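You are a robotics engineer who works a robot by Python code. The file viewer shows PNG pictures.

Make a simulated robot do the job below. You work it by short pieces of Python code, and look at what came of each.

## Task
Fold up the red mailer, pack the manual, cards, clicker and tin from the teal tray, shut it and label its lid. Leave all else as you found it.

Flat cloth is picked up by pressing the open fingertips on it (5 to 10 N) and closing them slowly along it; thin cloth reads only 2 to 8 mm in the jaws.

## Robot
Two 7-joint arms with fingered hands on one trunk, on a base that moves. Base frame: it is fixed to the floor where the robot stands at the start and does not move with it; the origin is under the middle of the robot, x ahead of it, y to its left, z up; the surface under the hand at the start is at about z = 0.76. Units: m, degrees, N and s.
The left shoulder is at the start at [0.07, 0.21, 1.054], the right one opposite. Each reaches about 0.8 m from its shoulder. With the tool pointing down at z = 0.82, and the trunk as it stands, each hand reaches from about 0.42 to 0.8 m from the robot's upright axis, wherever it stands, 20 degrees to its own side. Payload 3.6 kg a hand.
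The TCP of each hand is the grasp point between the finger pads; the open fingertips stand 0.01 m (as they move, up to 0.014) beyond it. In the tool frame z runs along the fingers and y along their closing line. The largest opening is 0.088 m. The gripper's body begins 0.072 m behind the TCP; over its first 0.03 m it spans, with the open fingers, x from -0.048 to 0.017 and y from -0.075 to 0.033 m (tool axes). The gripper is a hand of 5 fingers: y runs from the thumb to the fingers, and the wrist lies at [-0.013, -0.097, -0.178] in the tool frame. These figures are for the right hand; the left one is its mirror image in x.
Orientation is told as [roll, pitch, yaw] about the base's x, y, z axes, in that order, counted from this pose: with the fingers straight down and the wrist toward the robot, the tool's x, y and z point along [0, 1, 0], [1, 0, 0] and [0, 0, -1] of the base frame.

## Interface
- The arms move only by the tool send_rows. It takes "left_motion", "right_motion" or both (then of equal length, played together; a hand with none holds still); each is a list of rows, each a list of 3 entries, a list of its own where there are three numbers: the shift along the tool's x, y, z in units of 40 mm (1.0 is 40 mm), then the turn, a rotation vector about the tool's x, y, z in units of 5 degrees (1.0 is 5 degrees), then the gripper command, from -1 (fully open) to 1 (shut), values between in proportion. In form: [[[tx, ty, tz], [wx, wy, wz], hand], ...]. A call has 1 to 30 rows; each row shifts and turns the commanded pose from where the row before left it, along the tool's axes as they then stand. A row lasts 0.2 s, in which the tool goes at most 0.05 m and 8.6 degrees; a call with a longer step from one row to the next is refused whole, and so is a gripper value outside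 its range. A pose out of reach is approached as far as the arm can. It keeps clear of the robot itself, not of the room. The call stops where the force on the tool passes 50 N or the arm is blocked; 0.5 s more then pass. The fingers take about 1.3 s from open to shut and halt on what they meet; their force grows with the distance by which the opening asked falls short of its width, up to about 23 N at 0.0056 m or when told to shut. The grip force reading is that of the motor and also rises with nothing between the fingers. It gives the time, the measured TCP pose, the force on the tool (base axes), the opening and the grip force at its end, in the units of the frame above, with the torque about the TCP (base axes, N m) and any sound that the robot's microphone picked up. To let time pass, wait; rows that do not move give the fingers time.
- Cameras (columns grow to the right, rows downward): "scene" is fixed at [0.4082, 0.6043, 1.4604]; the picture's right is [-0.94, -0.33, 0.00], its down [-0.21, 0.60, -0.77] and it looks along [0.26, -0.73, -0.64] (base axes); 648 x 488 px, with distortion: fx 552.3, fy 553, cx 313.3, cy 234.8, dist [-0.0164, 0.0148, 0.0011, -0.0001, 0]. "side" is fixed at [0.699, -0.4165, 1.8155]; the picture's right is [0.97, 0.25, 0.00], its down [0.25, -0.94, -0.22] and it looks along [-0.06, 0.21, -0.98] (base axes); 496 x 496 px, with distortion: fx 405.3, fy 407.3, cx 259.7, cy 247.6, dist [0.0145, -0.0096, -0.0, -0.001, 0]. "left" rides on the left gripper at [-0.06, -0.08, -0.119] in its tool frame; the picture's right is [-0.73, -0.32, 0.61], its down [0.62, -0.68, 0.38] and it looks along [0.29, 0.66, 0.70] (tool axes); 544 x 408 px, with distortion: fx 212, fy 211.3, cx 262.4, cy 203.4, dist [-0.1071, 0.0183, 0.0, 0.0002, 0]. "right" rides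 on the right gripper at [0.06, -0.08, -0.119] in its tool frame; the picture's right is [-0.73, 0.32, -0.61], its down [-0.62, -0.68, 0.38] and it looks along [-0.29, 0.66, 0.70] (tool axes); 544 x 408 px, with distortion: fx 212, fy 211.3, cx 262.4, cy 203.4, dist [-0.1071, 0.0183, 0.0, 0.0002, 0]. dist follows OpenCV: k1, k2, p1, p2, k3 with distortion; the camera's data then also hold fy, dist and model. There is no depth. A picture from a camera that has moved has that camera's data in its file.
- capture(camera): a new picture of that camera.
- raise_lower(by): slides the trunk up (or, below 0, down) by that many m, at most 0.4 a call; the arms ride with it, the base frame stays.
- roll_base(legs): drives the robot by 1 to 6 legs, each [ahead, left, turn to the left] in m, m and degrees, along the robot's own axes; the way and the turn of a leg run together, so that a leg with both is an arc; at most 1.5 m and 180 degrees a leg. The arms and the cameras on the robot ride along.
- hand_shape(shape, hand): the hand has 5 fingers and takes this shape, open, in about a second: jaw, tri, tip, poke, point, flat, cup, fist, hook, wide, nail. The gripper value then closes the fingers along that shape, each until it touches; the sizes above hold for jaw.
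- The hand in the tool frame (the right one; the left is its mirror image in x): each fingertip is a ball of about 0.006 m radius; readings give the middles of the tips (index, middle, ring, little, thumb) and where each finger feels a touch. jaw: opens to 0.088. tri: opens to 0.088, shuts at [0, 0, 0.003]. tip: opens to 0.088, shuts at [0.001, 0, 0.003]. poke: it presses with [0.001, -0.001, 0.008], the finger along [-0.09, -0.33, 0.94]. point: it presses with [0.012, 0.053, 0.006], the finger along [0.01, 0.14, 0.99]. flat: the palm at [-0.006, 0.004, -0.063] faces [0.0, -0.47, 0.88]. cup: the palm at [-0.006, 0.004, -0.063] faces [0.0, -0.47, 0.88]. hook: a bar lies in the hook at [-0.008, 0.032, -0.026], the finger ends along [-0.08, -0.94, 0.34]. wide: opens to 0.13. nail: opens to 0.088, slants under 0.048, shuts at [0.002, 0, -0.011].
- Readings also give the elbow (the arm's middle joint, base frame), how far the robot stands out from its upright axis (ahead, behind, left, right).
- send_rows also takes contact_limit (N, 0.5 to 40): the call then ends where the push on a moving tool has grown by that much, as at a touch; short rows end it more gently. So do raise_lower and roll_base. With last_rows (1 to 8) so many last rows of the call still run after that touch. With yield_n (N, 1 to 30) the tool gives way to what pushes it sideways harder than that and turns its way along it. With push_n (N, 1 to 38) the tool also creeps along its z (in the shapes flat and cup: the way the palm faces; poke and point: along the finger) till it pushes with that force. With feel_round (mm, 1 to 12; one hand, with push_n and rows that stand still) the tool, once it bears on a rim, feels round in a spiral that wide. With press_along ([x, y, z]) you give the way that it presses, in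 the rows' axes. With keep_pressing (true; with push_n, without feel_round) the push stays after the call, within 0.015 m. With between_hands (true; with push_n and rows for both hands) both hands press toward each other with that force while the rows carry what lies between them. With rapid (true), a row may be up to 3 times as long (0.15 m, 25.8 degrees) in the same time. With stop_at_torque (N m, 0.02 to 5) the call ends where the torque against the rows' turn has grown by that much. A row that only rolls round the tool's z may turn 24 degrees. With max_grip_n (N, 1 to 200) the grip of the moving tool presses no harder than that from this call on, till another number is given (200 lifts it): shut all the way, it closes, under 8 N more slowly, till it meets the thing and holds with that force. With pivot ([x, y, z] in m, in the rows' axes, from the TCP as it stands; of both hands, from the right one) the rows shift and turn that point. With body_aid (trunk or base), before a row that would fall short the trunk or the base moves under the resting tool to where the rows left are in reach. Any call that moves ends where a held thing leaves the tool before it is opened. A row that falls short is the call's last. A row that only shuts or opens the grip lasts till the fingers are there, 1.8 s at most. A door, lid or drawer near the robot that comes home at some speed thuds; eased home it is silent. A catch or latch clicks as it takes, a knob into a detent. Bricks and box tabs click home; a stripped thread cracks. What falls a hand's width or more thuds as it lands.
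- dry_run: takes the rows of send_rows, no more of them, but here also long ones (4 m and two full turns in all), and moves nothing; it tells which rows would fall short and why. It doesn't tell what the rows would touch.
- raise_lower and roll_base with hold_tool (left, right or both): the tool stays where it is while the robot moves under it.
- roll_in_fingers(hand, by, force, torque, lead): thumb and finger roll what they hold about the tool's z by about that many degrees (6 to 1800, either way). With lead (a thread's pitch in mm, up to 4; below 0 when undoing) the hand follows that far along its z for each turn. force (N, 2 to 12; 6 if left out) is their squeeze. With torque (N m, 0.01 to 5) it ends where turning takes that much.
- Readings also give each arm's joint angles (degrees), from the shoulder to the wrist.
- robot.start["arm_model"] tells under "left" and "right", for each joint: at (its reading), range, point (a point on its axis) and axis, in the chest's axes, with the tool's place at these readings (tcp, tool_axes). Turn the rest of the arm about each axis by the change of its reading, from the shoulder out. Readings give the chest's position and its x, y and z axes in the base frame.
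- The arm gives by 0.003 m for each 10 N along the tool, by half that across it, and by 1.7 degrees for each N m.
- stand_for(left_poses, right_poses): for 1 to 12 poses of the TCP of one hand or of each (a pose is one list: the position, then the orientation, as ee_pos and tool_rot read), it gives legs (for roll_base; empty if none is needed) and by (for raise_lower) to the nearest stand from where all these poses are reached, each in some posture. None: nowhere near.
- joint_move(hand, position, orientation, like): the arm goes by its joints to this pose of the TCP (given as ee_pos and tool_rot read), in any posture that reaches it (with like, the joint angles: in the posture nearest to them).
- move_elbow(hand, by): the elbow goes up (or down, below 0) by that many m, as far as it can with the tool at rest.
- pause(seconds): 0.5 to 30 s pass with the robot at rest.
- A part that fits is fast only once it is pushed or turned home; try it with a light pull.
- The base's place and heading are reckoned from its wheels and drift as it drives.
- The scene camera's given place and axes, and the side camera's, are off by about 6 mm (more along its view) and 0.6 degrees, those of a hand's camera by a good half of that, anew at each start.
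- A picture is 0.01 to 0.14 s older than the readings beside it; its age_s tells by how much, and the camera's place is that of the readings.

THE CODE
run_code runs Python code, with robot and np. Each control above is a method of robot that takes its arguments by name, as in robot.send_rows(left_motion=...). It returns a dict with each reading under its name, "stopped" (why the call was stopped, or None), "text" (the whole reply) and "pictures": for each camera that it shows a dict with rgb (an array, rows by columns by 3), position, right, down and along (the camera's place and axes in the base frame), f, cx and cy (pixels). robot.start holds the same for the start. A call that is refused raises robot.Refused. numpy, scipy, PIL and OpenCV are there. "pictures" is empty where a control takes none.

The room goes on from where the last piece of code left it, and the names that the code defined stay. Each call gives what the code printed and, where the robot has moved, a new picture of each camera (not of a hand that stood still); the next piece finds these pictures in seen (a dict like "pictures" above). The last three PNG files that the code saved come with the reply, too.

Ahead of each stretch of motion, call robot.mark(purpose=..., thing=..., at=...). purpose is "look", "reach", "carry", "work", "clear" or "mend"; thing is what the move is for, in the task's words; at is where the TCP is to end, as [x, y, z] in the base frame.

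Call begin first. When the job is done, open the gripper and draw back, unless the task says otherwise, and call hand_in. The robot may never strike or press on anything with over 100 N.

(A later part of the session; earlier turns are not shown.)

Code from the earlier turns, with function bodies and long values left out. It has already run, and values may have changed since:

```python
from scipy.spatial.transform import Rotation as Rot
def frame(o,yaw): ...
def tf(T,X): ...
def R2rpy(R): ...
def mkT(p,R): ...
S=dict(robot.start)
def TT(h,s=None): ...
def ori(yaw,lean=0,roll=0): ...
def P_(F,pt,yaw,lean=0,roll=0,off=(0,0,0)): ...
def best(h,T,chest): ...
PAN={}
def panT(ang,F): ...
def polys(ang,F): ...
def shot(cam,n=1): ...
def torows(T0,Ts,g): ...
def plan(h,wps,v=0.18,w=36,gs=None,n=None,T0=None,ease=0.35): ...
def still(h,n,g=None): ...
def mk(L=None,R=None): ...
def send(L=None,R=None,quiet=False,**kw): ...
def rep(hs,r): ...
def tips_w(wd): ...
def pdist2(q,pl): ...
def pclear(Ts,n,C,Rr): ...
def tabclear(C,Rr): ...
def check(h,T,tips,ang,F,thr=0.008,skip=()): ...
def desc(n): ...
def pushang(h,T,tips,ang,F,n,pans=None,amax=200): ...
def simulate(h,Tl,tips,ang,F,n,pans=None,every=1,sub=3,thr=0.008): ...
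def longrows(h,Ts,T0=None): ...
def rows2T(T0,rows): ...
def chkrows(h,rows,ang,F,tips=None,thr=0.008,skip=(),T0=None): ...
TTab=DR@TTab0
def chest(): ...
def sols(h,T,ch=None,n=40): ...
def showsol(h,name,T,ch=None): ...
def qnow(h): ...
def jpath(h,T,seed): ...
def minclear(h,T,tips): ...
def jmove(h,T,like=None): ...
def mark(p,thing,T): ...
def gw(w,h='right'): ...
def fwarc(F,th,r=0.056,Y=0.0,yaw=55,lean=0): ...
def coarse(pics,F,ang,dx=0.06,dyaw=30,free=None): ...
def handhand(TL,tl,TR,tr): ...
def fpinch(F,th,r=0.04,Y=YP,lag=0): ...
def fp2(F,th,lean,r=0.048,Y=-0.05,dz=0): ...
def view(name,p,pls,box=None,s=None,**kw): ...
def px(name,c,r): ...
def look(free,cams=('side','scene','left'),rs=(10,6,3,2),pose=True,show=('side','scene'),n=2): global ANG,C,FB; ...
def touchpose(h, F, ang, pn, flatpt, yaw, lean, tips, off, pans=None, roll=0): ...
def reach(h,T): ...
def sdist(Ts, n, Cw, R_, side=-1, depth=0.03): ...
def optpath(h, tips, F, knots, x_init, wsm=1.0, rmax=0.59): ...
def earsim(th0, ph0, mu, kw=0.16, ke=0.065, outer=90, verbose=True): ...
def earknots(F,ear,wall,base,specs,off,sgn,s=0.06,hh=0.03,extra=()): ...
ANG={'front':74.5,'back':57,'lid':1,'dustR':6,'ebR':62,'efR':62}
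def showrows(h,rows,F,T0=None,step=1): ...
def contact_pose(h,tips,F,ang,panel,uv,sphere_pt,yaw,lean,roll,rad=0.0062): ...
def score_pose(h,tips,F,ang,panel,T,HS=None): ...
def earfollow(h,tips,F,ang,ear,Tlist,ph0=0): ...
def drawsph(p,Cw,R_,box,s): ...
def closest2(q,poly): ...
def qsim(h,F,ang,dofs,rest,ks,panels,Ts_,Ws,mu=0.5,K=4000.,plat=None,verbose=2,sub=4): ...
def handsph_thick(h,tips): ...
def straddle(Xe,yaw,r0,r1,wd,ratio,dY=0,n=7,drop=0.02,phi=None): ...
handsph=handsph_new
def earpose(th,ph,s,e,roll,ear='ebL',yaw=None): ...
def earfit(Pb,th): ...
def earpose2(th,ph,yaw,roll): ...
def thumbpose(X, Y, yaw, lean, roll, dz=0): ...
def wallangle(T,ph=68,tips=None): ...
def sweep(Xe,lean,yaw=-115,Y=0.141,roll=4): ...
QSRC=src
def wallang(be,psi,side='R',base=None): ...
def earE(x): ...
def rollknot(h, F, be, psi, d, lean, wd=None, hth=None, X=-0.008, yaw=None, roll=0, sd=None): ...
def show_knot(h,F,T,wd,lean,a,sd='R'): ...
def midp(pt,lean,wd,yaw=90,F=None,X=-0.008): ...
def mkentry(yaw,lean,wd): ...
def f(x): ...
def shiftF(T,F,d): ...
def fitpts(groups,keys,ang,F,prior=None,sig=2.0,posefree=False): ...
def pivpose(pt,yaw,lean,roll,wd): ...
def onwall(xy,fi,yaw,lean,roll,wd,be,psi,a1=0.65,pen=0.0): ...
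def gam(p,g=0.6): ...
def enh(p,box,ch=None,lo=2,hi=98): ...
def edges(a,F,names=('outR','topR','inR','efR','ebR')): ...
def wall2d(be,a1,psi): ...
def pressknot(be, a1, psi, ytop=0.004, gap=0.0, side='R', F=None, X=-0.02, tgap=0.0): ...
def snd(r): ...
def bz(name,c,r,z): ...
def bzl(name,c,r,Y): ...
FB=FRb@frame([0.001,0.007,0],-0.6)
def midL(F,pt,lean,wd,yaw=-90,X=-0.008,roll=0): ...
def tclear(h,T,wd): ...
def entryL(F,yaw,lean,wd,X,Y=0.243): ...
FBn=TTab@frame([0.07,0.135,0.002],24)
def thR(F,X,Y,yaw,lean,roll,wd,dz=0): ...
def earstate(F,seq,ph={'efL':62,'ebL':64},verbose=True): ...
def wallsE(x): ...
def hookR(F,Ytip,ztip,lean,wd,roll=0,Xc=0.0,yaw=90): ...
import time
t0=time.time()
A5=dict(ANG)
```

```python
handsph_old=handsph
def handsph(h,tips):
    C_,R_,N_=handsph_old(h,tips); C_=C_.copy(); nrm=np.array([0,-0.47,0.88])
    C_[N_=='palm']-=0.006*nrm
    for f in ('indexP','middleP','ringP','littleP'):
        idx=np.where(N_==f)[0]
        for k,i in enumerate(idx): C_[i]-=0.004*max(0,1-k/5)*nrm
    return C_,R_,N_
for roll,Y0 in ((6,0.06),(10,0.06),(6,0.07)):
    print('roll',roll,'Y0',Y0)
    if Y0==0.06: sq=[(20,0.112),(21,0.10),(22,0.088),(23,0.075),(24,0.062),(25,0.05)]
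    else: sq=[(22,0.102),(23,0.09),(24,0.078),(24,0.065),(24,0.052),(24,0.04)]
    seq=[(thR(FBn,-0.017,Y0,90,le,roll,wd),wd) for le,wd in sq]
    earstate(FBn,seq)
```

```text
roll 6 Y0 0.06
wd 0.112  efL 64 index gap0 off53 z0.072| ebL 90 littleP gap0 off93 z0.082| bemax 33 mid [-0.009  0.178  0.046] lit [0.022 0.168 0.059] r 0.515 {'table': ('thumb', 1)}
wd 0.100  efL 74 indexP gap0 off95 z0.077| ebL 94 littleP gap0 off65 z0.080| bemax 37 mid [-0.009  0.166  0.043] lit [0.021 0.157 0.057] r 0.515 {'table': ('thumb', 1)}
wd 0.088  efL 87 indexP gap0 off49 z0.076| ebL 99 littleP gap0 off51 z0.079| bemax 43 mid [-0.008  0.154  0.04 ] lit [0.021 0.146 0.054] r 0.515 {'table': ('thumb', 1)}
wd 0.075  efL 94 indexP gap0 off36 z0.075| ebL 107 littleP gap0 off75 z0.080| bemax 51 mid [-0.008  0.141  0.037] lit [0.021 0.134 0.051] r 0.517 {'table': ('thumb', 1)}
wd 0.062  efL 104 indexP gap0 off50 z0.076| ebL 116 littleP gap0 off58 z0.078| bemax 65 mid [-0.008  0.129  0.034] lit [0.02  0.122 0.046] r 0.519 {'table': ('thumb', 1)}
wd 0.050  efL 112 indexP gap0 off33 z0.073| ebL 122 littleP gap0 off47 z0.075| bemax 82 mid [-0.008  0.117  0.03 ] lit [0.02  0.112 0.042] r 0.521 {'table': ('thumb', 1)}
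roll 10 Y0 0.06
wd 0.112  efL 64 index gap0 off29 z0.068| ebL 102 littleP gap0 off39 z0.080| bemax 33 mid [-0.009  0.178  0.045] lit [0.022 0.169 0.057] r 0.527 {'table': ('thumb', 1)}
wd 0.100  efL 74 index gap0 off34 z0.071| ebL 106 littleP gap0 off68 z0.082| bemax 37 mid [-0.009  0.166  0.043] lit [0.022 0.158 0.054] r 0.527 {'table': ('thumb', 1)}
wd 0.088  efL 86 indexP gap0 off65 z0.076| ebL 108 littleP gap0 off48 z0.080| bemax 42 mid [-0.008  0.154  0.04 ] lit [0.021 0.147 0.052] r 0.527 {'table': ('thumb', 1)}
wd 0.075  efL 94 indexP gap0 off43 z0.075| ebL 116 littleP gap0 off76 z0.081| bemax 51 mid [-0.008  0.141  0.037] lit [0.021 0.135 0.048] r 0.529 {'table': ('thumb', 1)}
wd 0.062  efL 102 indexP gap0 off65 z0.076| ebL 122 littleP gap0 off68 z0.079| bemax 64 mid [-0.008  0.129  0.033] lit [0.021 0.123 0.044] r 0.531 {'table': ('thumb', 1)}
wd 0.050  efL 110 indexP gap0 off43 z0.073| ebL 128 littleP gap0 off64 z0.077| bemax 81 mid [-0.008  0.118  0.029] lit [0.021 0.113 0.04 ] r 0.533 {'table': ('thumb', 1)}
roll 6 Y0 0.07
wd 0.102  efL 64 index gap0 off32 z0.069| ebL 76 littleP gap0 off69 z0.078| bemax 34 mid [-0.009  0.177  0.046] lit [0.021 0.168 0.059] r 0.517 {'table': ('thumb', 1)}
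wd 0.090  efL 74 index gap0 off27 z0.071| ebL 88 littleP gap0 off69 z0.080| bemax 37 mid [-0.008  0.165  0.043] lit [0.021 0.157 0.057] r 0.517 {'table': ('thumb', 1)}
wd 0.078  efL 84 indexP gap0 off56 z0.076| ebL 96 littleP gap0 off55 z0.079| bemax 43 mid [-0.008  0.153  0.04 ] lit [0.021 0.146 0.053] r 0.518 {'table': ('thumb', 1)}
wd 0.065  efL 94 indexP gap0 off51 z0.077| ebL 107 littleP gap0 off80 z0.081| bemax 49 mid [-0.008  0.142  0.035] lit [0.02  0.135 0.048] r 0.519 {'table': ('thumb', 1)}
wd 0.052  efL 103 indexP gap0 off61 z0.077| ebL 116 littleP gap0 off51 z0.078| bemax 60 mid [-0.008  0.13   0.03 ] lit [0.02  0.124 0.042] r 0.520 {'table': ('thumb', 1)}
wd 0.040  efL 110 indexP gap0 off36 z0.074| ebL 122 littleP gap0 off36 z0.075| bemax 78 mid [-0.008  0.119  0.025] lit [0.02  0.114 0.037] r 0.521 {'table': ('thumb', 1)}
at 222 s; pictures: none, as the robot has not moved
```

```python
import re,ast
def cmdpose(h):
    d=robot.dry_run(**{h+'_motion':still(h,1)})
    m=re.search(r'as now bent \(base frame\): (\[\[.*?\]\])',d['text']); P=np.array(ast.literal_eval(m.group(1)))
    T=TT(h); Q=tf(T,np.array(S[h+'_fingertips'])); dlt=(P-Q).mean(0)
    return mkT(T[:3,3]+dlt,T[:3,:3]),dlt
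for h in ('left','right'): print(h,cmdpose(h)[1].round(4))
TL0,_=cmdpose('left'); TR0,_=cmdpose('right')
# left: out of the box and on toward the flap's new place
wdE=0.112
L1=shiftF(TT('left'),FB,(-0.008,0,0.035)); L2=shiftF(TT('left'),FB,(-0.035,0.01,0.10))
L2=mkT(L2[:3,3],FB[:3,:3]@ori(-100,-15,3))
L3=midL(FBn,(0.22,0.125),10,wdE,-92,-0.03)
L4=midL(FBn,(0.315,0.05),32,wdE,-82,-0.04)
TRn=FBn@np.linalg.inv(FB)@TT('right'); TRn[2,3]+=0.002
Ra=mkT(TT('right')[:3,3]+[0,0,0.002],TT('right')[:3,:3])
rowsL=plan('left',[L1,L2,L3,L4],v=[0.12,0.17,0.17,0.15],w=34,gs=[-1,-1,gw(wdE,'left'),gw(wdE,'left')],T0=TL0)
print(len(rowsL))
rowsR1=plan('right',[Ra],n=4,T0=TR0)
rowsR2=plan('right',[TRn],v=0.03,w=14,T0=Ra); print(len(rowsR2), (TRn[:3,3]-Ra[:3,3]).round(3))
showrows('left',rowsL,FB,T0=TL0)
chkrows('left',rowsL[:8],ANG,FB,T0=TL0,thr=0.012,skip=('base',))
print('new'); chkrows('left',rowsL,ANG,FBn,T0=TL0,thr=0.012,skip=('base',))
```

```text
left [ 0.0031  0.003  -0.0079]
right [ 0.001   0.0006 -0.0124]
18
12 [0.042 0.002 0.   ]
0 tcp [0.04  0.11  0.029] mid [0.019 0.046 0.006] th [0.062 0.161 0.073] [   7.   28. -114.] 0.13 reach 0.480
1 tcp [0.036 0.109 0.048] mid [0.014 0.044 0.025] th [0.058 0.16  0.092] [   7.   28. -114.] 0.13 reach 0.469
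2 tcp [0.03  0.106 0.07 ] mid [0.01  0.041 0.048] th [0.052 0.159 0.113] [   7.   27. -113.] 0.13 reach 0.459
3 tcp [0.024 0.108 0.096] mid [0.008 0.039 0.079] th [0.043 0.164 0.135] [   6.   23. -109.] 0.13 reach 0.452
4 tcp [0.015 0.112 0.12 ] mid [0.005 0.042 0.108] th [0.031 0.172 0.154] [   5.   19. -104.] 0.13 reach 0.444
5 tcp [0.004 0.117 0.13 ] mid [0.    0.046 0.123] th [0.016 0.18  0.16 ] [   3.   15. -100.] 0.13 reach 0.437
6 tcp [-0.013  0.127  0.129] mid [-0.011  0.055  0.127] th [-0.008  0.192  0.155] [  4.  11. -95.] 0.127 reach 0.417
7 tcp [-0.039  0.144  0.128] mid [-0.03   0.074  0.129] th [-0.039  0.21   0.148] [  4.   7. -89.] 0.125 reach 0.390
8 tcp [-0.07   0.165  0.125] mid [-0.055  0.099  0.13 ] th [-0.076  0.231  0.14 ] [  4.   4. -84.] 0.122 reach 0.363
9 tcp [-0.102  0.189  0.122] mid [-0.081  0.126  0.13 ] th [-0.114  0.254  0.131] [  3.  -0. -79.] 0.119 reach 0.340
10 tcp [-0.133  0.214  0.118] mid [-0.107  0.155  0.129] th [-0.151  0.276  0.122] [  2.  -4. -74.] 0.116 reach 0.326
11 tcp [-0.159  0.236  0.113] mid [-0.128  0.182  0.127] th [-0.182  0.295  0.112] [  1.  -8. -68.] 0.114 reach 0.321
12 tcp [-0.177  0.255  0.107] mid [-0.143  0.205  0.124] th [-0.204  0.311  0.101] [  0. -12. -64.] 0.112 reach 0.326
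13 tcp [-0.193  0.271  0.093] mid [-0.158  0.224  0.115] th [-0.221  0.325  0.082] [  0. -17. -62.] 0.112 reach 0.342
14 tcp [-0.207  0.286  0.071] mid [-0.171  0.242  0.099] th [-0.236  0.338  0.055] [  1. -22. -60.] 0.112 reach 0.367
15 tcp [-0.218  0.3    0.044] mid [-0.182  0.26   0.077] th [-0.249  0.35   0.023] [  0. -27. -57.] 0.112 reach 0.398
16 tcp [-0.226  0.312  0.021] mid [-0.189  0.275  0.057] th [-0.257  0.359 -0.005] [  0. -31. -55.] 0.112 reach 0.428
17 tcp [-0.228  0.315  0.013] mid [-0.192  0.279  0.05 ] th [-0.26   0.362 -0.014] [ -0. -32. -55.] 0.112 reach 0.439
  chk left 0 {'ebL': ('thumb', -2), 'table': ('index', 1)}
new
  chk left 0 {'back': ('littleP', 2), 'lid': ('wrist', -38), 'tuck': ('wrist', -37), 'dustL': ('wrist', -4), 'table': ('index', 1)}
  chk left 1 {'lid': ('wrist', -28), 'tuck': ('wrist', -32), 'dustL': ('wrist', 2)}
  chk left 2 {'lid': ('wrist', -16), 'tuck': ('wrist', -27)}
  chk left 3 {'lid': ('ring0', -13), 'tuck': ('wrist', -32)}
  chk left 4 {'lid': ('ring0', -11), 'tuck': ('wrist', -29), 'dustL': ('thumb', 1)}
  chk left 5 {'lid': ('ring0', -4), 'tuck': ('wrist', -25), 'dustL': ('thumb', -7)}
  chk left 6 {'lid': ('ring0', -2), 'tuck': ('ring0', -4), 'dustL': ('thumb', -4)}
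at 222 s; pictures: scene, side
```

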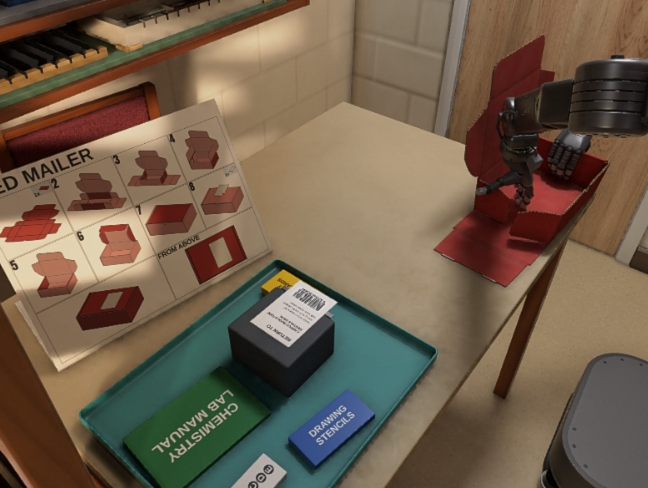

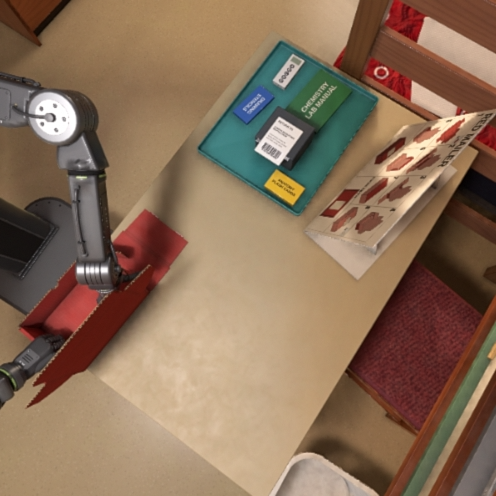

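```python
L3=midL(FBn,(0.235,0.115),14,wdE,-90,-0.03)
L4=midL(FBn,(0.322,0.02),36,wdE,-80,-0.042)
rowsL=plan('left',[L1,L2,L3,L4],v=[0.12,0.17,0.18,0.16],w=34,gs=[-1,-1,gw(wdE,'left'),gw(wdE,'left')],T0=TL0); n=len(rowsL)
rowsR=plan('right',[Ra],n=4,T0=TR0)+still('right',2)+plan('right',[TRn],n=n-6,T0=Ra)
print(n,len(rowsR))
rel=np.linalg.inv(Ra)@FB
for i,(Tl,Tr) in enumerate(zip(rows2T(TL0,rowsL),rows2T(TR0,rowsR))):
    F=Tr@rel if i>=4 else FB
    wd=(1-rowsL[i][2])/2*0.13
    print(i,check('left',Tl,tips_w(wd),ANG,F,0.02,skip=('base',)),handhand(Tl,tips_w(wd),Tr,tips_w(0.008))[0])
d=robot.dry_run(left_motion=rowsL,right_motion=rowsR); print(d['text'][:600])
```

```text
18 18
0 {'ebL': ('thumb', -2), 'table': ('index', 2)} 111
1 {'ebL': ('thumb', 16)} 109
2 {} 110
3 {} 119
4 {} 129
5 {} 136
6 {} 148
7 {} 169
8 {} 198
9 {} 232
10 {} 267
11 {} 298
12 {} 323
13 {} 343
14 {} 361
15 {} 378
16 {} 393
17 {} 398
left hand would fall short: row 16, 17, 18 (row 16: joint 3, 5 at its end (1 is at the shoulder); short by 0.023 m and 4.0 degrees; another posture of the arm reaches the last pose; with body_aid the robot looks for a place from which the rows are in reach)
left fingertips at the last pose, as now bent (base frame): [[0.192, -0.123, 0.8], [0.207, -0.121, 0.8], [0.219, -0.116, 0.803], [0.231, -0.098, 0.814], [0.172, -0.008, 0.721]]
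right fingertips at the last pose, as now bent (base frame): [[0.25, -0.55, 0.776], [0.263, -0.549, 0.777], [0.276, -0.547, 0.78], [0.289, -0.547, 0.789], [0.254, -0
at 222 s; pictures: scene, side
```

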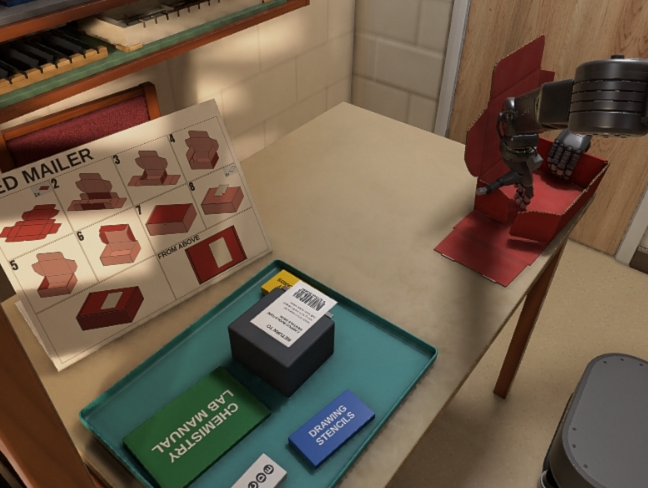

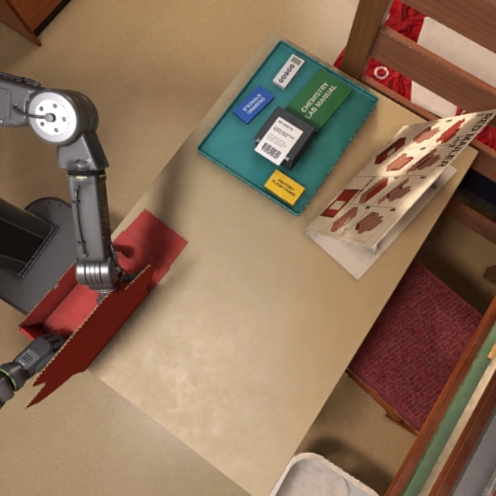

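```python
def knL(F,s,X=-0.012,yaw=None,roll=0): return rollknot('left',F,*s,X=X,yaw=yaw,roll=roll)
specL=[(40,24,0.04,50,0.085,None),(60,27,0.045,52,0.082,None),(78,30,0.047,54,0.078,None),(87,55,0.05,None,None,0.058),(87,90,0.052,None,None,0.054),(87,135,0.052,None,None,0.046),(88,160,0.06,None,None,0.028)]
KL=[knL(FBn,s) for s in specL]
for k in KL: show_knot('left',FBn,*k,sd='L')
zE,TE=entryL(FBn,-78,40,wdE,-0.025)
for T in [L2,L3,L4,TE]+[k[0] for k in KL]:
    print(best('left',T,chest()))
```

```text
b 40 psi  24 [-0.012  0.245  0.052] lean 50 wd 0.085 reach 0.446 {'inL': ('middle', np.float64(0.0)), 'topL': ('middle', np.float64(33.2)), 'outL': ('middle', np.float64(38.5))} {}
b 60 psi  27 [-0.012  0.205  0.083] lean 52 wd 0.082 reach 0.419 {'inL': ('middle', np.float64(-0.0)), 'topL': ('middle', np.float64(38.1)), 'outL': ('middle', np.float64(42.4))} {}
b 78 psi  30 [-0.012  0.16   0.095] lean 54 wd 0.078 reach 0.408 {'inL': ('middle', np.float64(-0.0)), 'topL': ('index', np.float64(39.6)), 'outL': ('thumb', np.float64(41.8))} {}
b 87 psi  55 [-0.012  0.113  0.09 ] lean 57 wd 0.066 reach 0.415 {'inL': ('middle', np.float64(-0.0)), 'topL': ('thumb', np.float64(12.8)), 'outL': ('thumb', np.float64(0.2))} {'efL': ('thumb', 4)}
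b 87 psi  90 [-0.012  0.103  0.075] lean 34 wd 0.063 reach 0.374 {'inL': ('middle', np.float64(-0.0)), 'topL': ('thumb', np.float64(9.3)), 'outL': ('thumb', np.float64(0.3))} {'efL': ('thumb', 4)}
b 87 psi 135 [-0.012  0.105  0.051] lean 9 wd 0.044 reach 0.356 {'inL': ('thumb', np.float64(-37.7)), 'topL': ('thumb', np.float64(3.4)), 'outL': ('thumb', np.float64(0.5))} {'efL': ('thumb', 3)}
b 88 psi 160 [-0.012  0.11   0.029] lean 1 wd 0.030 reach 0.363 {'inL': ('thumb', np.float64(-37.9)), 'topL': ('thumbP', np.float64(-0.1)), 'outL': ('thumbP', np.float64(-0.1))} {'efL': ('thumb', 3)}
(np.float64(16.5038878276457), array([ 1.4674,  0.7153, -1.6907,  1.7061,  1.7592, -1.1257, -0.9726]), array([[ 0.0676,  0.144 ,  0.0001],
       [ 0.0676,  0.212 , -0.    ],
       [ 0.1367,  0.2723, -0.0071],
       [ 0.3166,  0.3913, -0.0291],
       [ 0.39  ,  0.3298, -0.0481],
       [ 0.4946,  0.1651, -0.082 ],
       [ 0.4907,  0.1447, -0.1329]]))
(np.float64(20.713671129852223), array([-0.115 ,  1.787 , -0.6788,  2.1518, -0.2819,  0.4404,  1.1722]), array([[ 0.0676,  0.144 ,  0.0001],
       [ 0.0676,  0.212 , -0.    ],
       [ 0.0698,  0.3019,  0.0194],
       [ 0.0955,  0.5157,  0.0445],
       [ 0.161 ,  0.502 , -0.0266],
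       [ 0.2749,  0.4179, -0.165 ],
       [ 0.2898,  0.3778, -0.1996]]))
(np.float64(21.646621517565517), array([ 0.4169,  1.44  , -1.6748,  1.5409,  0.4574,  1.0359,  0.2543]), array([[ 0.0676,  0.144 ,  0.0001],
       [ 0.0676,  0.212 , -0.    ],
       [ 0.0725,  0.3032, -0.0111],
       [ 0.0928,  0.5123, -0.0646],
       [ 0.1228,  0.5317, -0.1554],
       [ 0.1837,  0.5116, -0.3427],
       [ 0.2103,  0.4663, -0.3588]]))
(np.float64(28.549059419710428), array([-0.0164,  1.0897, -1.0345,  1.3534,  0.2009,  0.9154,  0.3968]), array([[ 0.0676,  0.144 ,  0.0001],
       [ 0.0676,  0.212 , -0.    ],
       [ 0.067 ,  0.2935, -0.0427],
       [ 0.0801,  0.4721, -0.1648],
       [ 0.1222,  0.4812, -0.2525],
       [ 0.2185,  0.4419, -0.4209],
       [ 0.2473,  0.3966, -0.4333]]))
(np.float64(23.434290795092704), array([ 0.5881,  1.3348, -1.5506,  1.6673,  0.3019,  1.0047,  0.4884]), array([[ 0.0676,  0.144 ,  0.0001],
       [ 0.0676,  0.212 , -0.    ],
       [ 0.0796,  0.3014, -0.018 ],
       [ 0.1238,  0.5033, -0.0833],
       [ 0.1797,  0.5003, -0.1633],
       [ 0.2871,  0.4354, -0.3165],
       [ 0.3063,  0.3839, -0.3193]]))
(np.float64(29.75225141573463), array([ 0.6652,  1.3346, -1.5639,  1.7962,  0.3397,  0.8944,  0.4942]), array([[ 0.0676,  0.144 ,  0.0001],
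       [ 0.0676,  0.212 , -0.    ],
       [ 0.081 ,  0.3014, -0.0171],
       [ 0.1297,  0.5033, -0.079 ],
       [ 0.1899,  0.4877, -0.1543],
       [ 0.3006,  0.3993, -0.2926],
       [ 0.3199,  0.3478, -0.2935]]))
(np.float64(35.03497555384402), array([ 0.7516,  1.2618, -1.6191,  1.8483,  0.415 ,  0.8022,  0.4454]), array([[ 0.0676,  0.144 ,  0.0001],
       [ 0.0676,  0.212 , -0.    ],
       [ 0.0868,  0.2996, -0.0206],
       [ 0.1494,  0.4953, -0.0897],
       [ 0.21  ,  0.4678, -0.1612],
       [ 0.316 ,  0.3581, -0.2874],
       [ 0.3353,  0.3066, -0.2863]]))
(np.float64(36.20021876242231), array([ 0.8577,  1.1231, -1.7489,  1.8124,  0.5684,  0.7819,  0.3089]), array([[ 0.0676,  0.144 ,  0.0001],
       [ 0.0676,  0.212 , -0.    ],
       [ 0.0978,  0.2949, -0.0261],
       [ 0.1845,  0.476 , -0.1079],
       [ 0.2406,  0.4397, -0.179 ],
       [ 0.3321,  0.3149, -0.3026],
       [ 0.3513,  0.2635, -0.2989]]))
(np.float64(29.845137768289405), array([ 0.8727,  1.16  , -1.5996,  1.9924, -0.0465,  0.2608,  0.9549]), array([[ 0.0676,  0.144 ,  0.0001],
       [ 0.0676,  0.212 , -0.    ],
       [ 0.0958,  0.2963, -0.0237],
       [ 0.1816,  0.4815, -0.0968],
       [ 0.2444,  0.432 , -0.1529],
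       [ 0.3433,  0.2855, -0.242 ],
       [ 0.3614,  0.2366, -0.2596]]))
(np.float64(25.38642118607547), array([ 1.0234,  1.0571, -1.6213,  2.0702,  1.2438, -0.4694, -0.2363]), array([[ 0.0676,  0.144 ,  0.0001],
       [ 0.0676,  0.212 , -0.    ],
       [ 0.1063,  0.2921, -0.0236],
       [ 0.2174,  0.4647, -0.093 ],
       [ 0.2781,  0.401 , -0.1354],
       [ 0.3629,  0.233 , -0.1969],
       [ 0.3766,  0.1962, -0.2354]]))
(np.float64(27.304853057463117), array([ 0.979 ,  0.9973, -1.5763,  2.0367,  1.1476, -0.6219, -0.1573]), array([[ 0.0676,  0.144 ,  0.0001],
       [ 0.0676,  0.212 , -0.    ],
       [ 0.1091,  0.2893, -0.0279],
       [ 0.2262,  0.4537, -0.1067],
       [ 0.286 ,  0.388 , -0.1473],
       [ 0.3688,  0.2172, -0.2036],
       [ 0.3806,  0.1854, -0.2469]]))
at 222 s; pictures: none, as the robot has not moved
```

```python
def dtxt(L=None,R=None):
    return robot.dry_run(**mk(L,R))['text'].split('\n')[0][:230]
rest=[TE]+[k[0] for k in KL]
cands={}
cands['a']=[L1,L2,midL(FBn,(0.20,0.13),30,wdE,-110,-0.02),midL(FBn,(0.322,0.02),36,wdE,-90,-0.042)]
cands['b']=[L1,L2,midL(FBn,(0.30,0.12),5,wdE,-110,-0.0),midL(FBn,(0.335,0.02),36,wdE,-90,-0.042)]
cands['c']=[L1,L2,midL(FBn,(0.26,0.10),0,wdE,-75,-0.02),midL(FBn,(0.322,0.02),30,wdE,-65,-0.042)]
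cands['d']=[L1,L2,midL(FBn,(0.26,0.09),-10,wdE,-90,-0.02),midL(FBn,(0.322,0.0),20,wdE,-80,-0.042)]
cands['e']=[L1,L2,midL(FBn,(0.24,0.12),20,wdE,-90,-0.02,roll=20),midL(FBn,(0.322,0.02),36,wdE,-80,-0.042,roll=10)]
cands['f']=[L1,L2,midL(FBn,(0.24,0.12),20,wdE,-90,-0.02,roll=-20),midL(FBn,(0.322,0.02),36,wdE,-80,-0.042,roll=-10)]
for k,w in cands.items():
    print(k,dtxt(L=torows(TL0,w+rest,-1)))
```

```text
a every row is in reach
b left hand would fall short: row 4, 5, 6, 7, 8, 9, 10, 11 (row 4: joint 3, 5 at its end (1 is at the shoulder); short by 0.054 m and 13.0 degrees; another posture of the arm reaches the last pose; with body_aid the robot looks for 
c left hand would fall short: row 4, 5, 6, 7, 8, 9, 10, 11, 12 (row 4: joint 3, 5 at its end (1 is at the shoulder); short by 0.041 m and 10.0 degrees; another posture of the arm reaches the last pose; with body_aid the robot looks 
d left hand would fall short: row 4, 5, 6, 7, 8, 9, 10, 11, 12 (row 4: joint 3, 5 at its end (1 is at the shoulder); short by 0.019 m and 4.0 degrees; another posture of the arm reaches the last pose; with body_aid the robot looks f
e left hand would fall short: row 4, 5, 6, 7, 8, 9, 10, 11, 12 (row 4: joint 3, 5 at its end (1 is at the shoulder); short by 0.09 m and 12.0 degrees; another posture of the arm reaches the last pose; with body_aid the robot looks f
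f left hand would fall short: row 4 (row 4: joint 5 at its end (1 is at the shoulder); short by 0.091 m and 16.0 degrees; another posture of the arm reaches the last pose; with body_aid the robot looks for a place from which the row
at 222 s; pictures: scene, side
```

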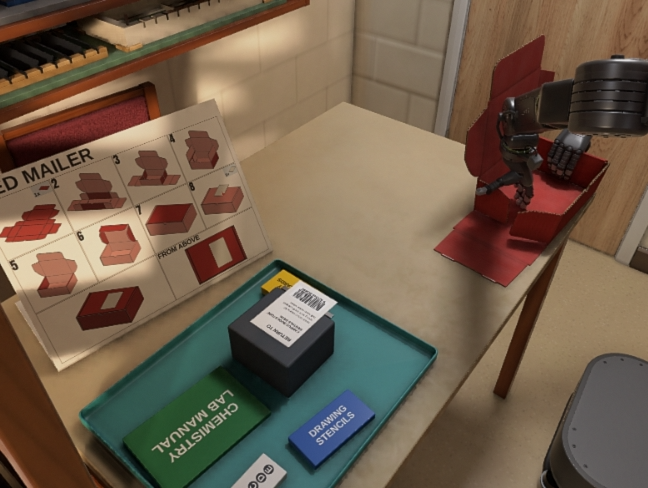

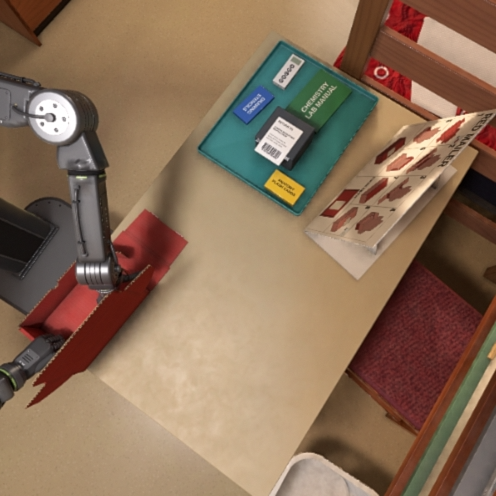

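```python
L3=midL(FBn,(0.20,0.13),30,wdE,-112,-0.02); L4=midL(FBn,(0.322,0.015),37,wdE,-88,-0.042)
rowsL=plan('left',[L1,L2,L3,L4],v=[0.12,0.17,0.18,0.16],w=38,gs=[-1,-1,gw(wdE,'left'),gw(wdE,'left')],T0=TL0); n=len(rowsL)
rowsR=plan('right',[Ra],n=4,T0=TR0)+still('right',3)+plan('right',[TRn],n=n-7,T0=Ra)
print(n,len(rowsR))
for i,(Tl,Tr) in enumerate(zip(rows2T(TL0,rowsL),rows2T(TR0,rowsR))):
    F=Tr@rel if i>=4 else FB
    wd=(1-rowsL[i][2])/2*0.13
    print(i,check('left',Tl,tips_w(wd),ANG,F,0.02,skip=('base',)),handhand(Tl,tips_w(wd),Tr,tips_w(0.008))[0],'%.3f'%reach('left',Tl))
print(dtxt(rowsL,rowsR))
print(dtxt(L=rowsL+torows(L4,rest,-1)))
```

```text
19 19
0 {'ebL': ('thumb', -2), 'table': ('index', 1)} 112 0.480
1 {'ebL': ('thumb', 14), 'table': ('index', 19)} 109 0.470
2 {} 109 0.459
3 {} 118 0.451
4 {} 129 0.443
5 {} 136 0.435
6 {} 149 0.423
7 {} 169 0.413
8 {} 193 0.405
9 {} 220 0.404
10 {} 249 0.410
11 {} 277 0.422
12 {} 297 0.426
13 {} 315 0.429
14 {} 334 0.438
15 {} 354 0.452
16 {} 374 0.470
17 {} 391 0.488
18 {} 397 0.494
every row is in reach
every row is in reach
at 222 s; pictures: scene, side
```

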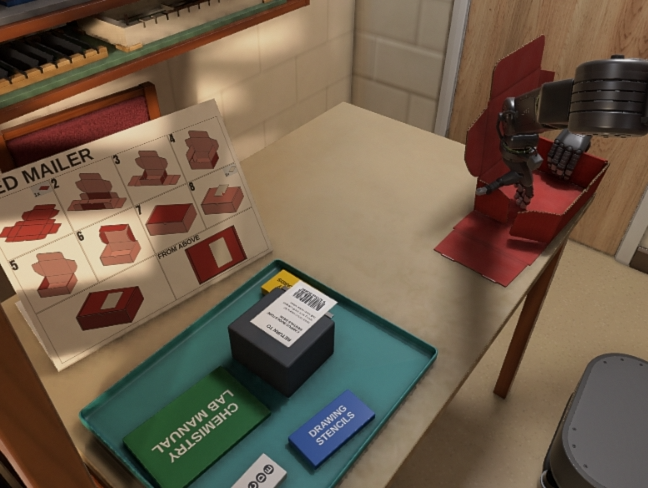

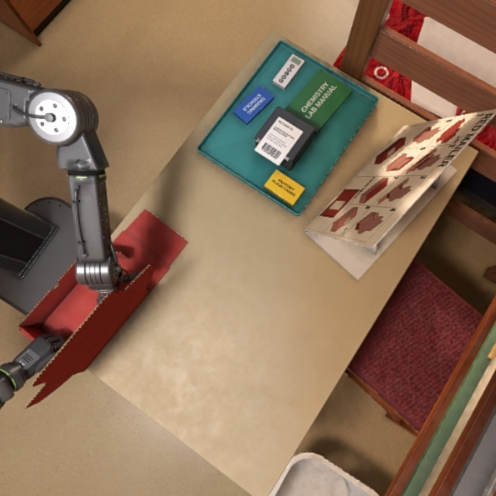

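```python
mark('carry','red mailer',TRn)
r=send(rowsL,rowsR); snd(r)
FB=FBn.copy()
look(['back'],cams=('side','scene','left'),show=('side','scene','left'))
print((np.linalg.inv(FBn)@FB).round(4))
print((np.linalg.inv(FB)@TT('right'))[:3,3].round(4))
```

```text
t 227.6 stopped None
   left_ee_pos: [0.1929, -0.072, 0.7446]
   left_tool_rot: [1.3, -35.2, -84.9]
   left_force: [-0.1, 0.1, -0.2]
   left_torque: [0.01, 0.0, -0.01]
   left_width: 0.1127
   left_grasp_force: 0.0
   left_joint angles: [-37.7, 63.3, -3.7, 85.5, 154.9, -63.9, -130.9]
   right_ee_pos: [0.2541, -0.5578, 0.7784]
   right_tool_rot: [0.2, -7.3, 95.7]
   right_force: [-3.0, -0.3, 3.6]
   right_torque: [-0.06, 0.15, -0.07]
   right_width: 0.0095
   right_grasp_force: 23.2
   right_touch: [[0.0034, 0.0089, 0.0015], [-0.0075, 0.0061, 0.0016], [-0.02, 0.0017, -0.0021], -, [0.0005, -0.0022, 0.001]]
   right_joint angles: [50.7, 34.5, -69.0, 76.1, 104.9, -71.3, -85.7]
   left joints allow a turn about the tool's z of: [80.0, -80.0]
   right joints allow a turn about the tool's z of: [120.0, -90.0]
   stops so far: 1, the hardest at 53 N
SOUND: []
fit n [53, 42, 121] mad 0.61 pos [ 0.2816 -0.4359  0.7625] yaw -4.59 {'front': 85.0, 'back': 88.4, 'lid': 0.0, 'dustR': 4.0, 'ebR': 90.0, 'efR': 90.0, 'efL': 62.0, 'ebL': 64.0, 'outR': 90.0, 'topR': 90.0, 'inR': 90.0, 'outL': 0.0, 'topL': 0.0, 'inL': 0.0, 'dustL': 0.0}
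[[ 0.9885  0.1515  0.      0.0198]
 [-0.1515  0.9885  0.      0.0002]
 [ 0.      0.      1.      0.    ]
 [ 0.      0.      0.      1.    ]]
[-0.0176 -0.1237  0.0159]
at 228 s; pictures: scene, right, left, side, a.png, b.png, c.png
```

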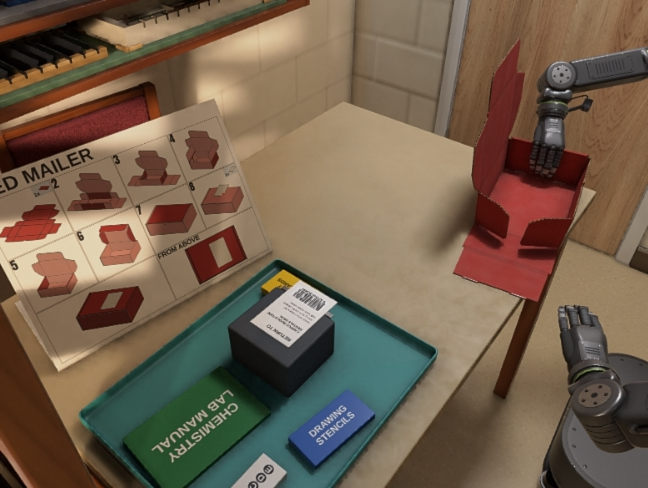

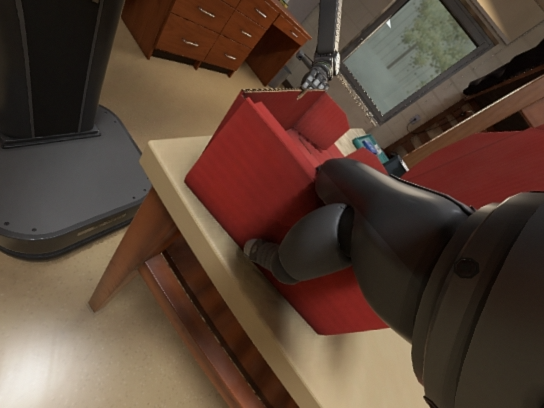

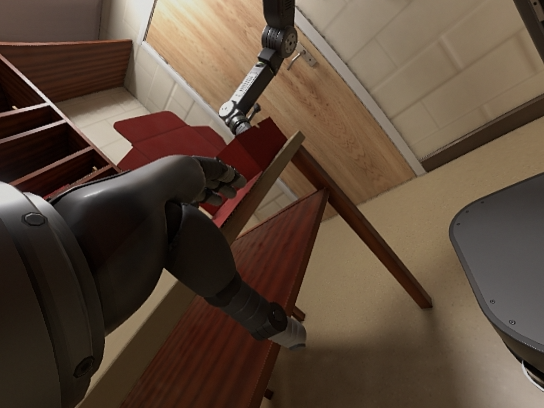

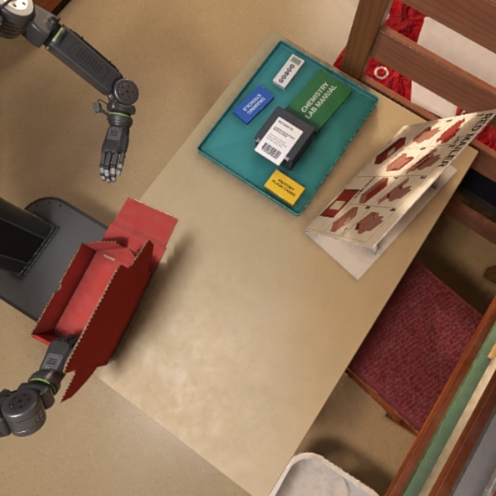

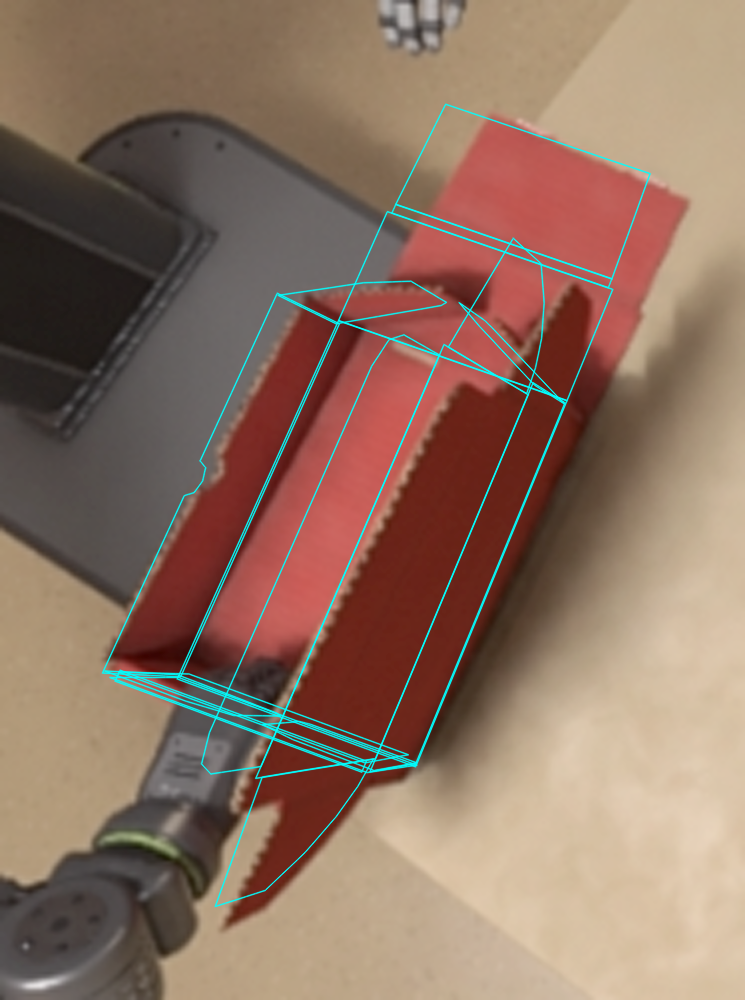

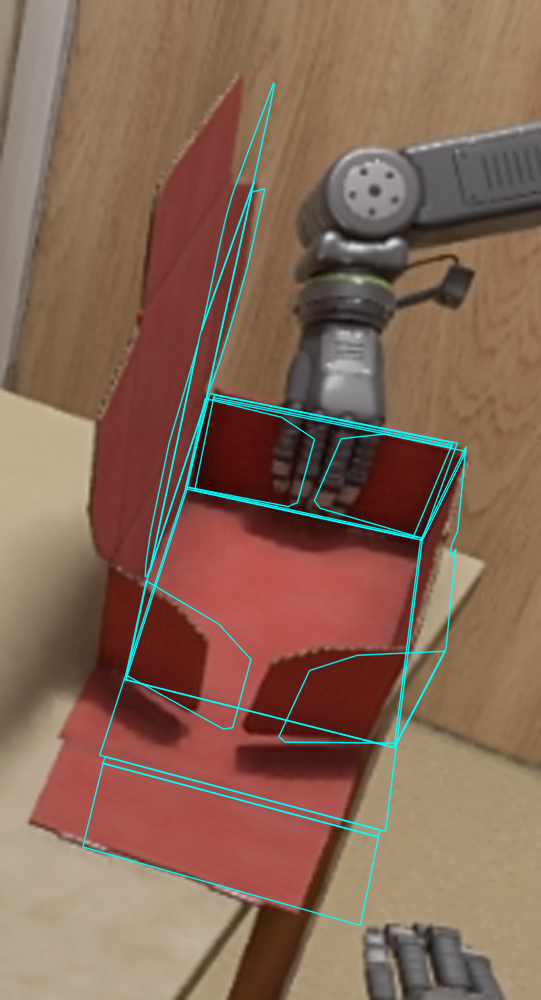

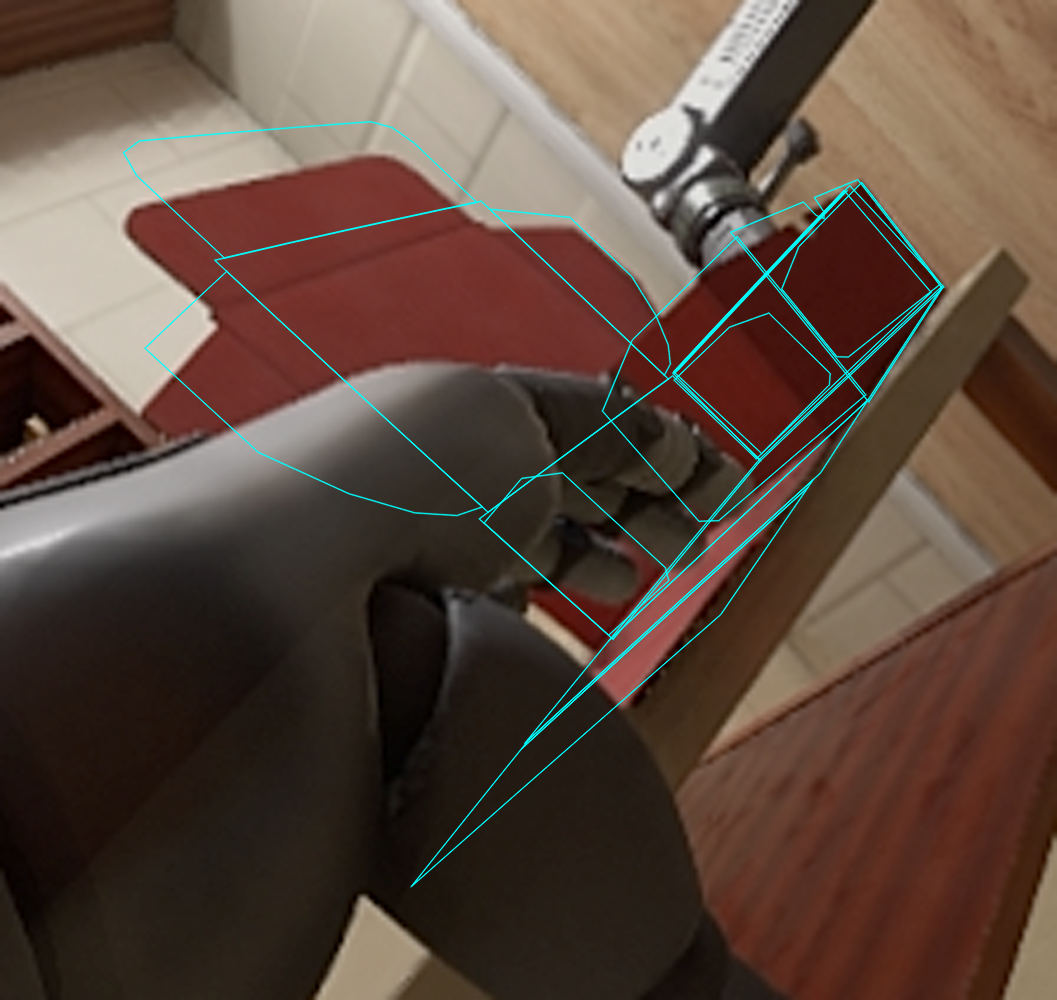

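```python
ANG.update(back=85)
Tr=TT('right'); yw=-10.0
Fg=frame([0,0,0.7625],yw); o=Tr[:3,3]-Fg[:3,:3]@np.array([-0.0176,-0.1195,0]); FB=frame([o[0],o[1],0.7625],yw)
look(['back'],cams=('side','scene'),show=('side','scene'))
Ft=np.linalg.inv(TTab)@FB; print(Ft.round(4),np.degrees(np.arctan2(Ft[1,0],Ft[0,0])))
print((np.linalg.inv(FB)@TT('right'))[:3,3].round(4))
```

```text
fit n [218, 228] mad 0.35 pos [ 0.2911 -0.4379  0.7625] yaw -9.38 {'front': 85.0, 'back': 85.0, 'lid': 0.0, 'dustR': 4.0, 'ebR': 90.0, 'efR': 90.0, 'efL': 62.0, 'ebL': 64.0, 'outR': 90.0, 'topR': 90.0, 'inR': 90.0, 'outL': 0.0, 'topL': 0.0, 'inL': 0.0, 'dustL': 0.0}
[[ 0.9833 -0.1822  0.      0.0976]
 [ 0.1822  0.9833  0.      0.1447]
 [ 0.      0.      1.      0.002 ]
 [ 0.      0.      0.      1.    ]] 10.498021933456593
[-0.0169 -0.1244  0.0159]
at 228 s; pictures: a.png, b.png
```

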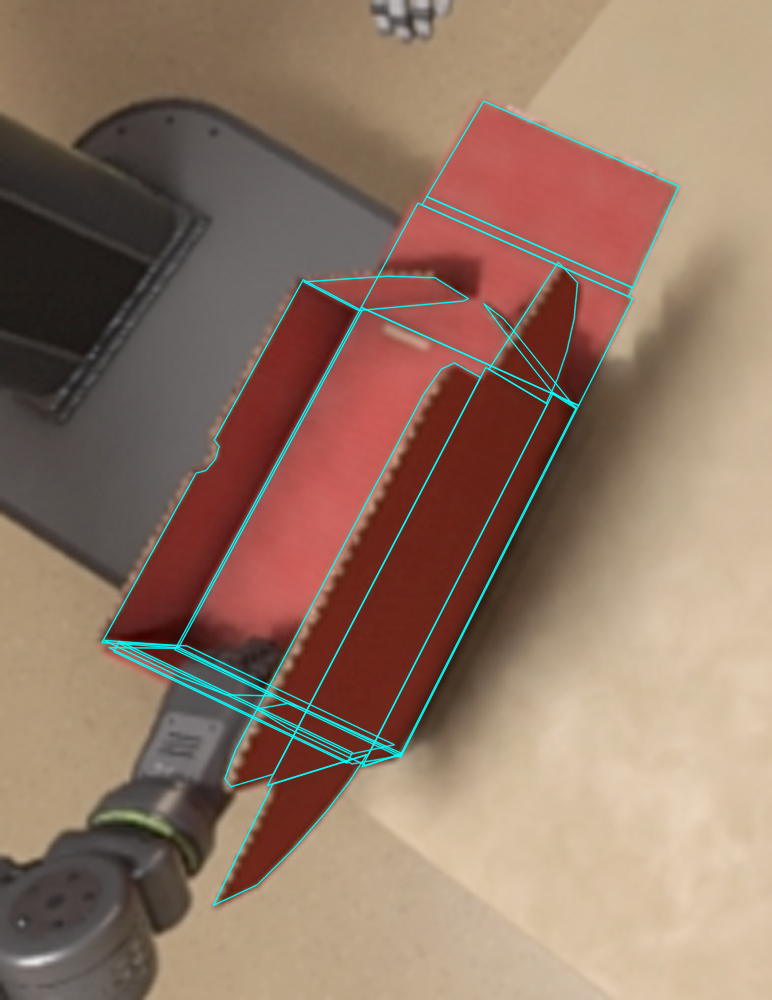

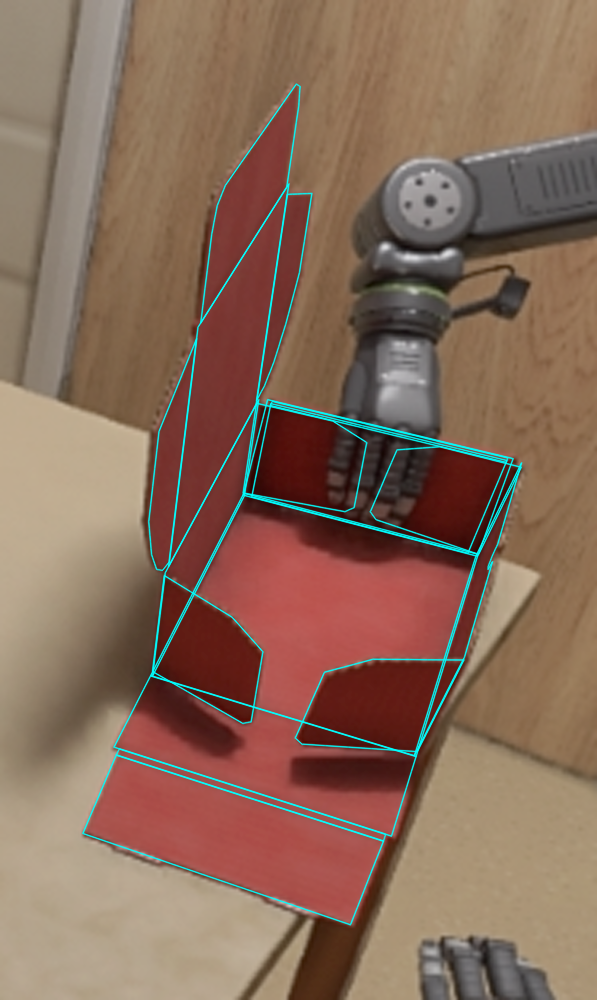

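```python
T0=cmdpose('right')[0]; Tm=TT('right')
Rl=Rot.from_rotvec(FBn[:3,0]*np.radians(3)).as_matrix()
Tup=mkT(Tm[:3,3]+[-0.006,0,0.011],Rot.from_euler('z',2,degrees=True).as_matrix()@Rl@Tm[:3,:3])
print(np.round(R2rpy(Tup[:3,:3]),1))
rows=plan('right',[Tup],n=6,T0=T0)
print(dtxt(R=rows))
mark('carry','red mailer',Tup)
r=send(R=rows); snd(r)
C={k:shot(k,2) for k in('side','scene')}
view('a',C['side'],polys(ANG,FBn)); view('b',C['scene'],polys(ANG,FBn))
```

```text
[  0.1 -10.3  97.7]
every row is in reach
t 229.9 stopped None
   left_force: [0.8, -0.5, 0.0]
   right_ee_pos: [0.2481, -0.5575, 0.7879]
   right_tool_rot: [0.1, -10.2, 97.9]
   right_force: [-0.9, 0.3, -0.7]
   right_torque: [-0.12, 0.06, -0.02]
   right_width: 0.0094
   right_grasp_force: 22.3
   right_touch: [[0.0047, 0.009, 0.0015], [-0.0082, 0.0052, 0.0013], [-0.0219, 0.0042, -0.0016], -, [-0.0007, -0.0018, 0.001]]
   right_joint angles: [52.8, 36.3, -71.8, 76.9, 111.0, -71.6, -89.0]
   right joints allow a turn about the tool's z of: [130.0, -90.0]
   stops so far: 1, the hardest at 53 N
SOUND: []
at 230 s; pictures: scene, right, side, a.png, b.png
```

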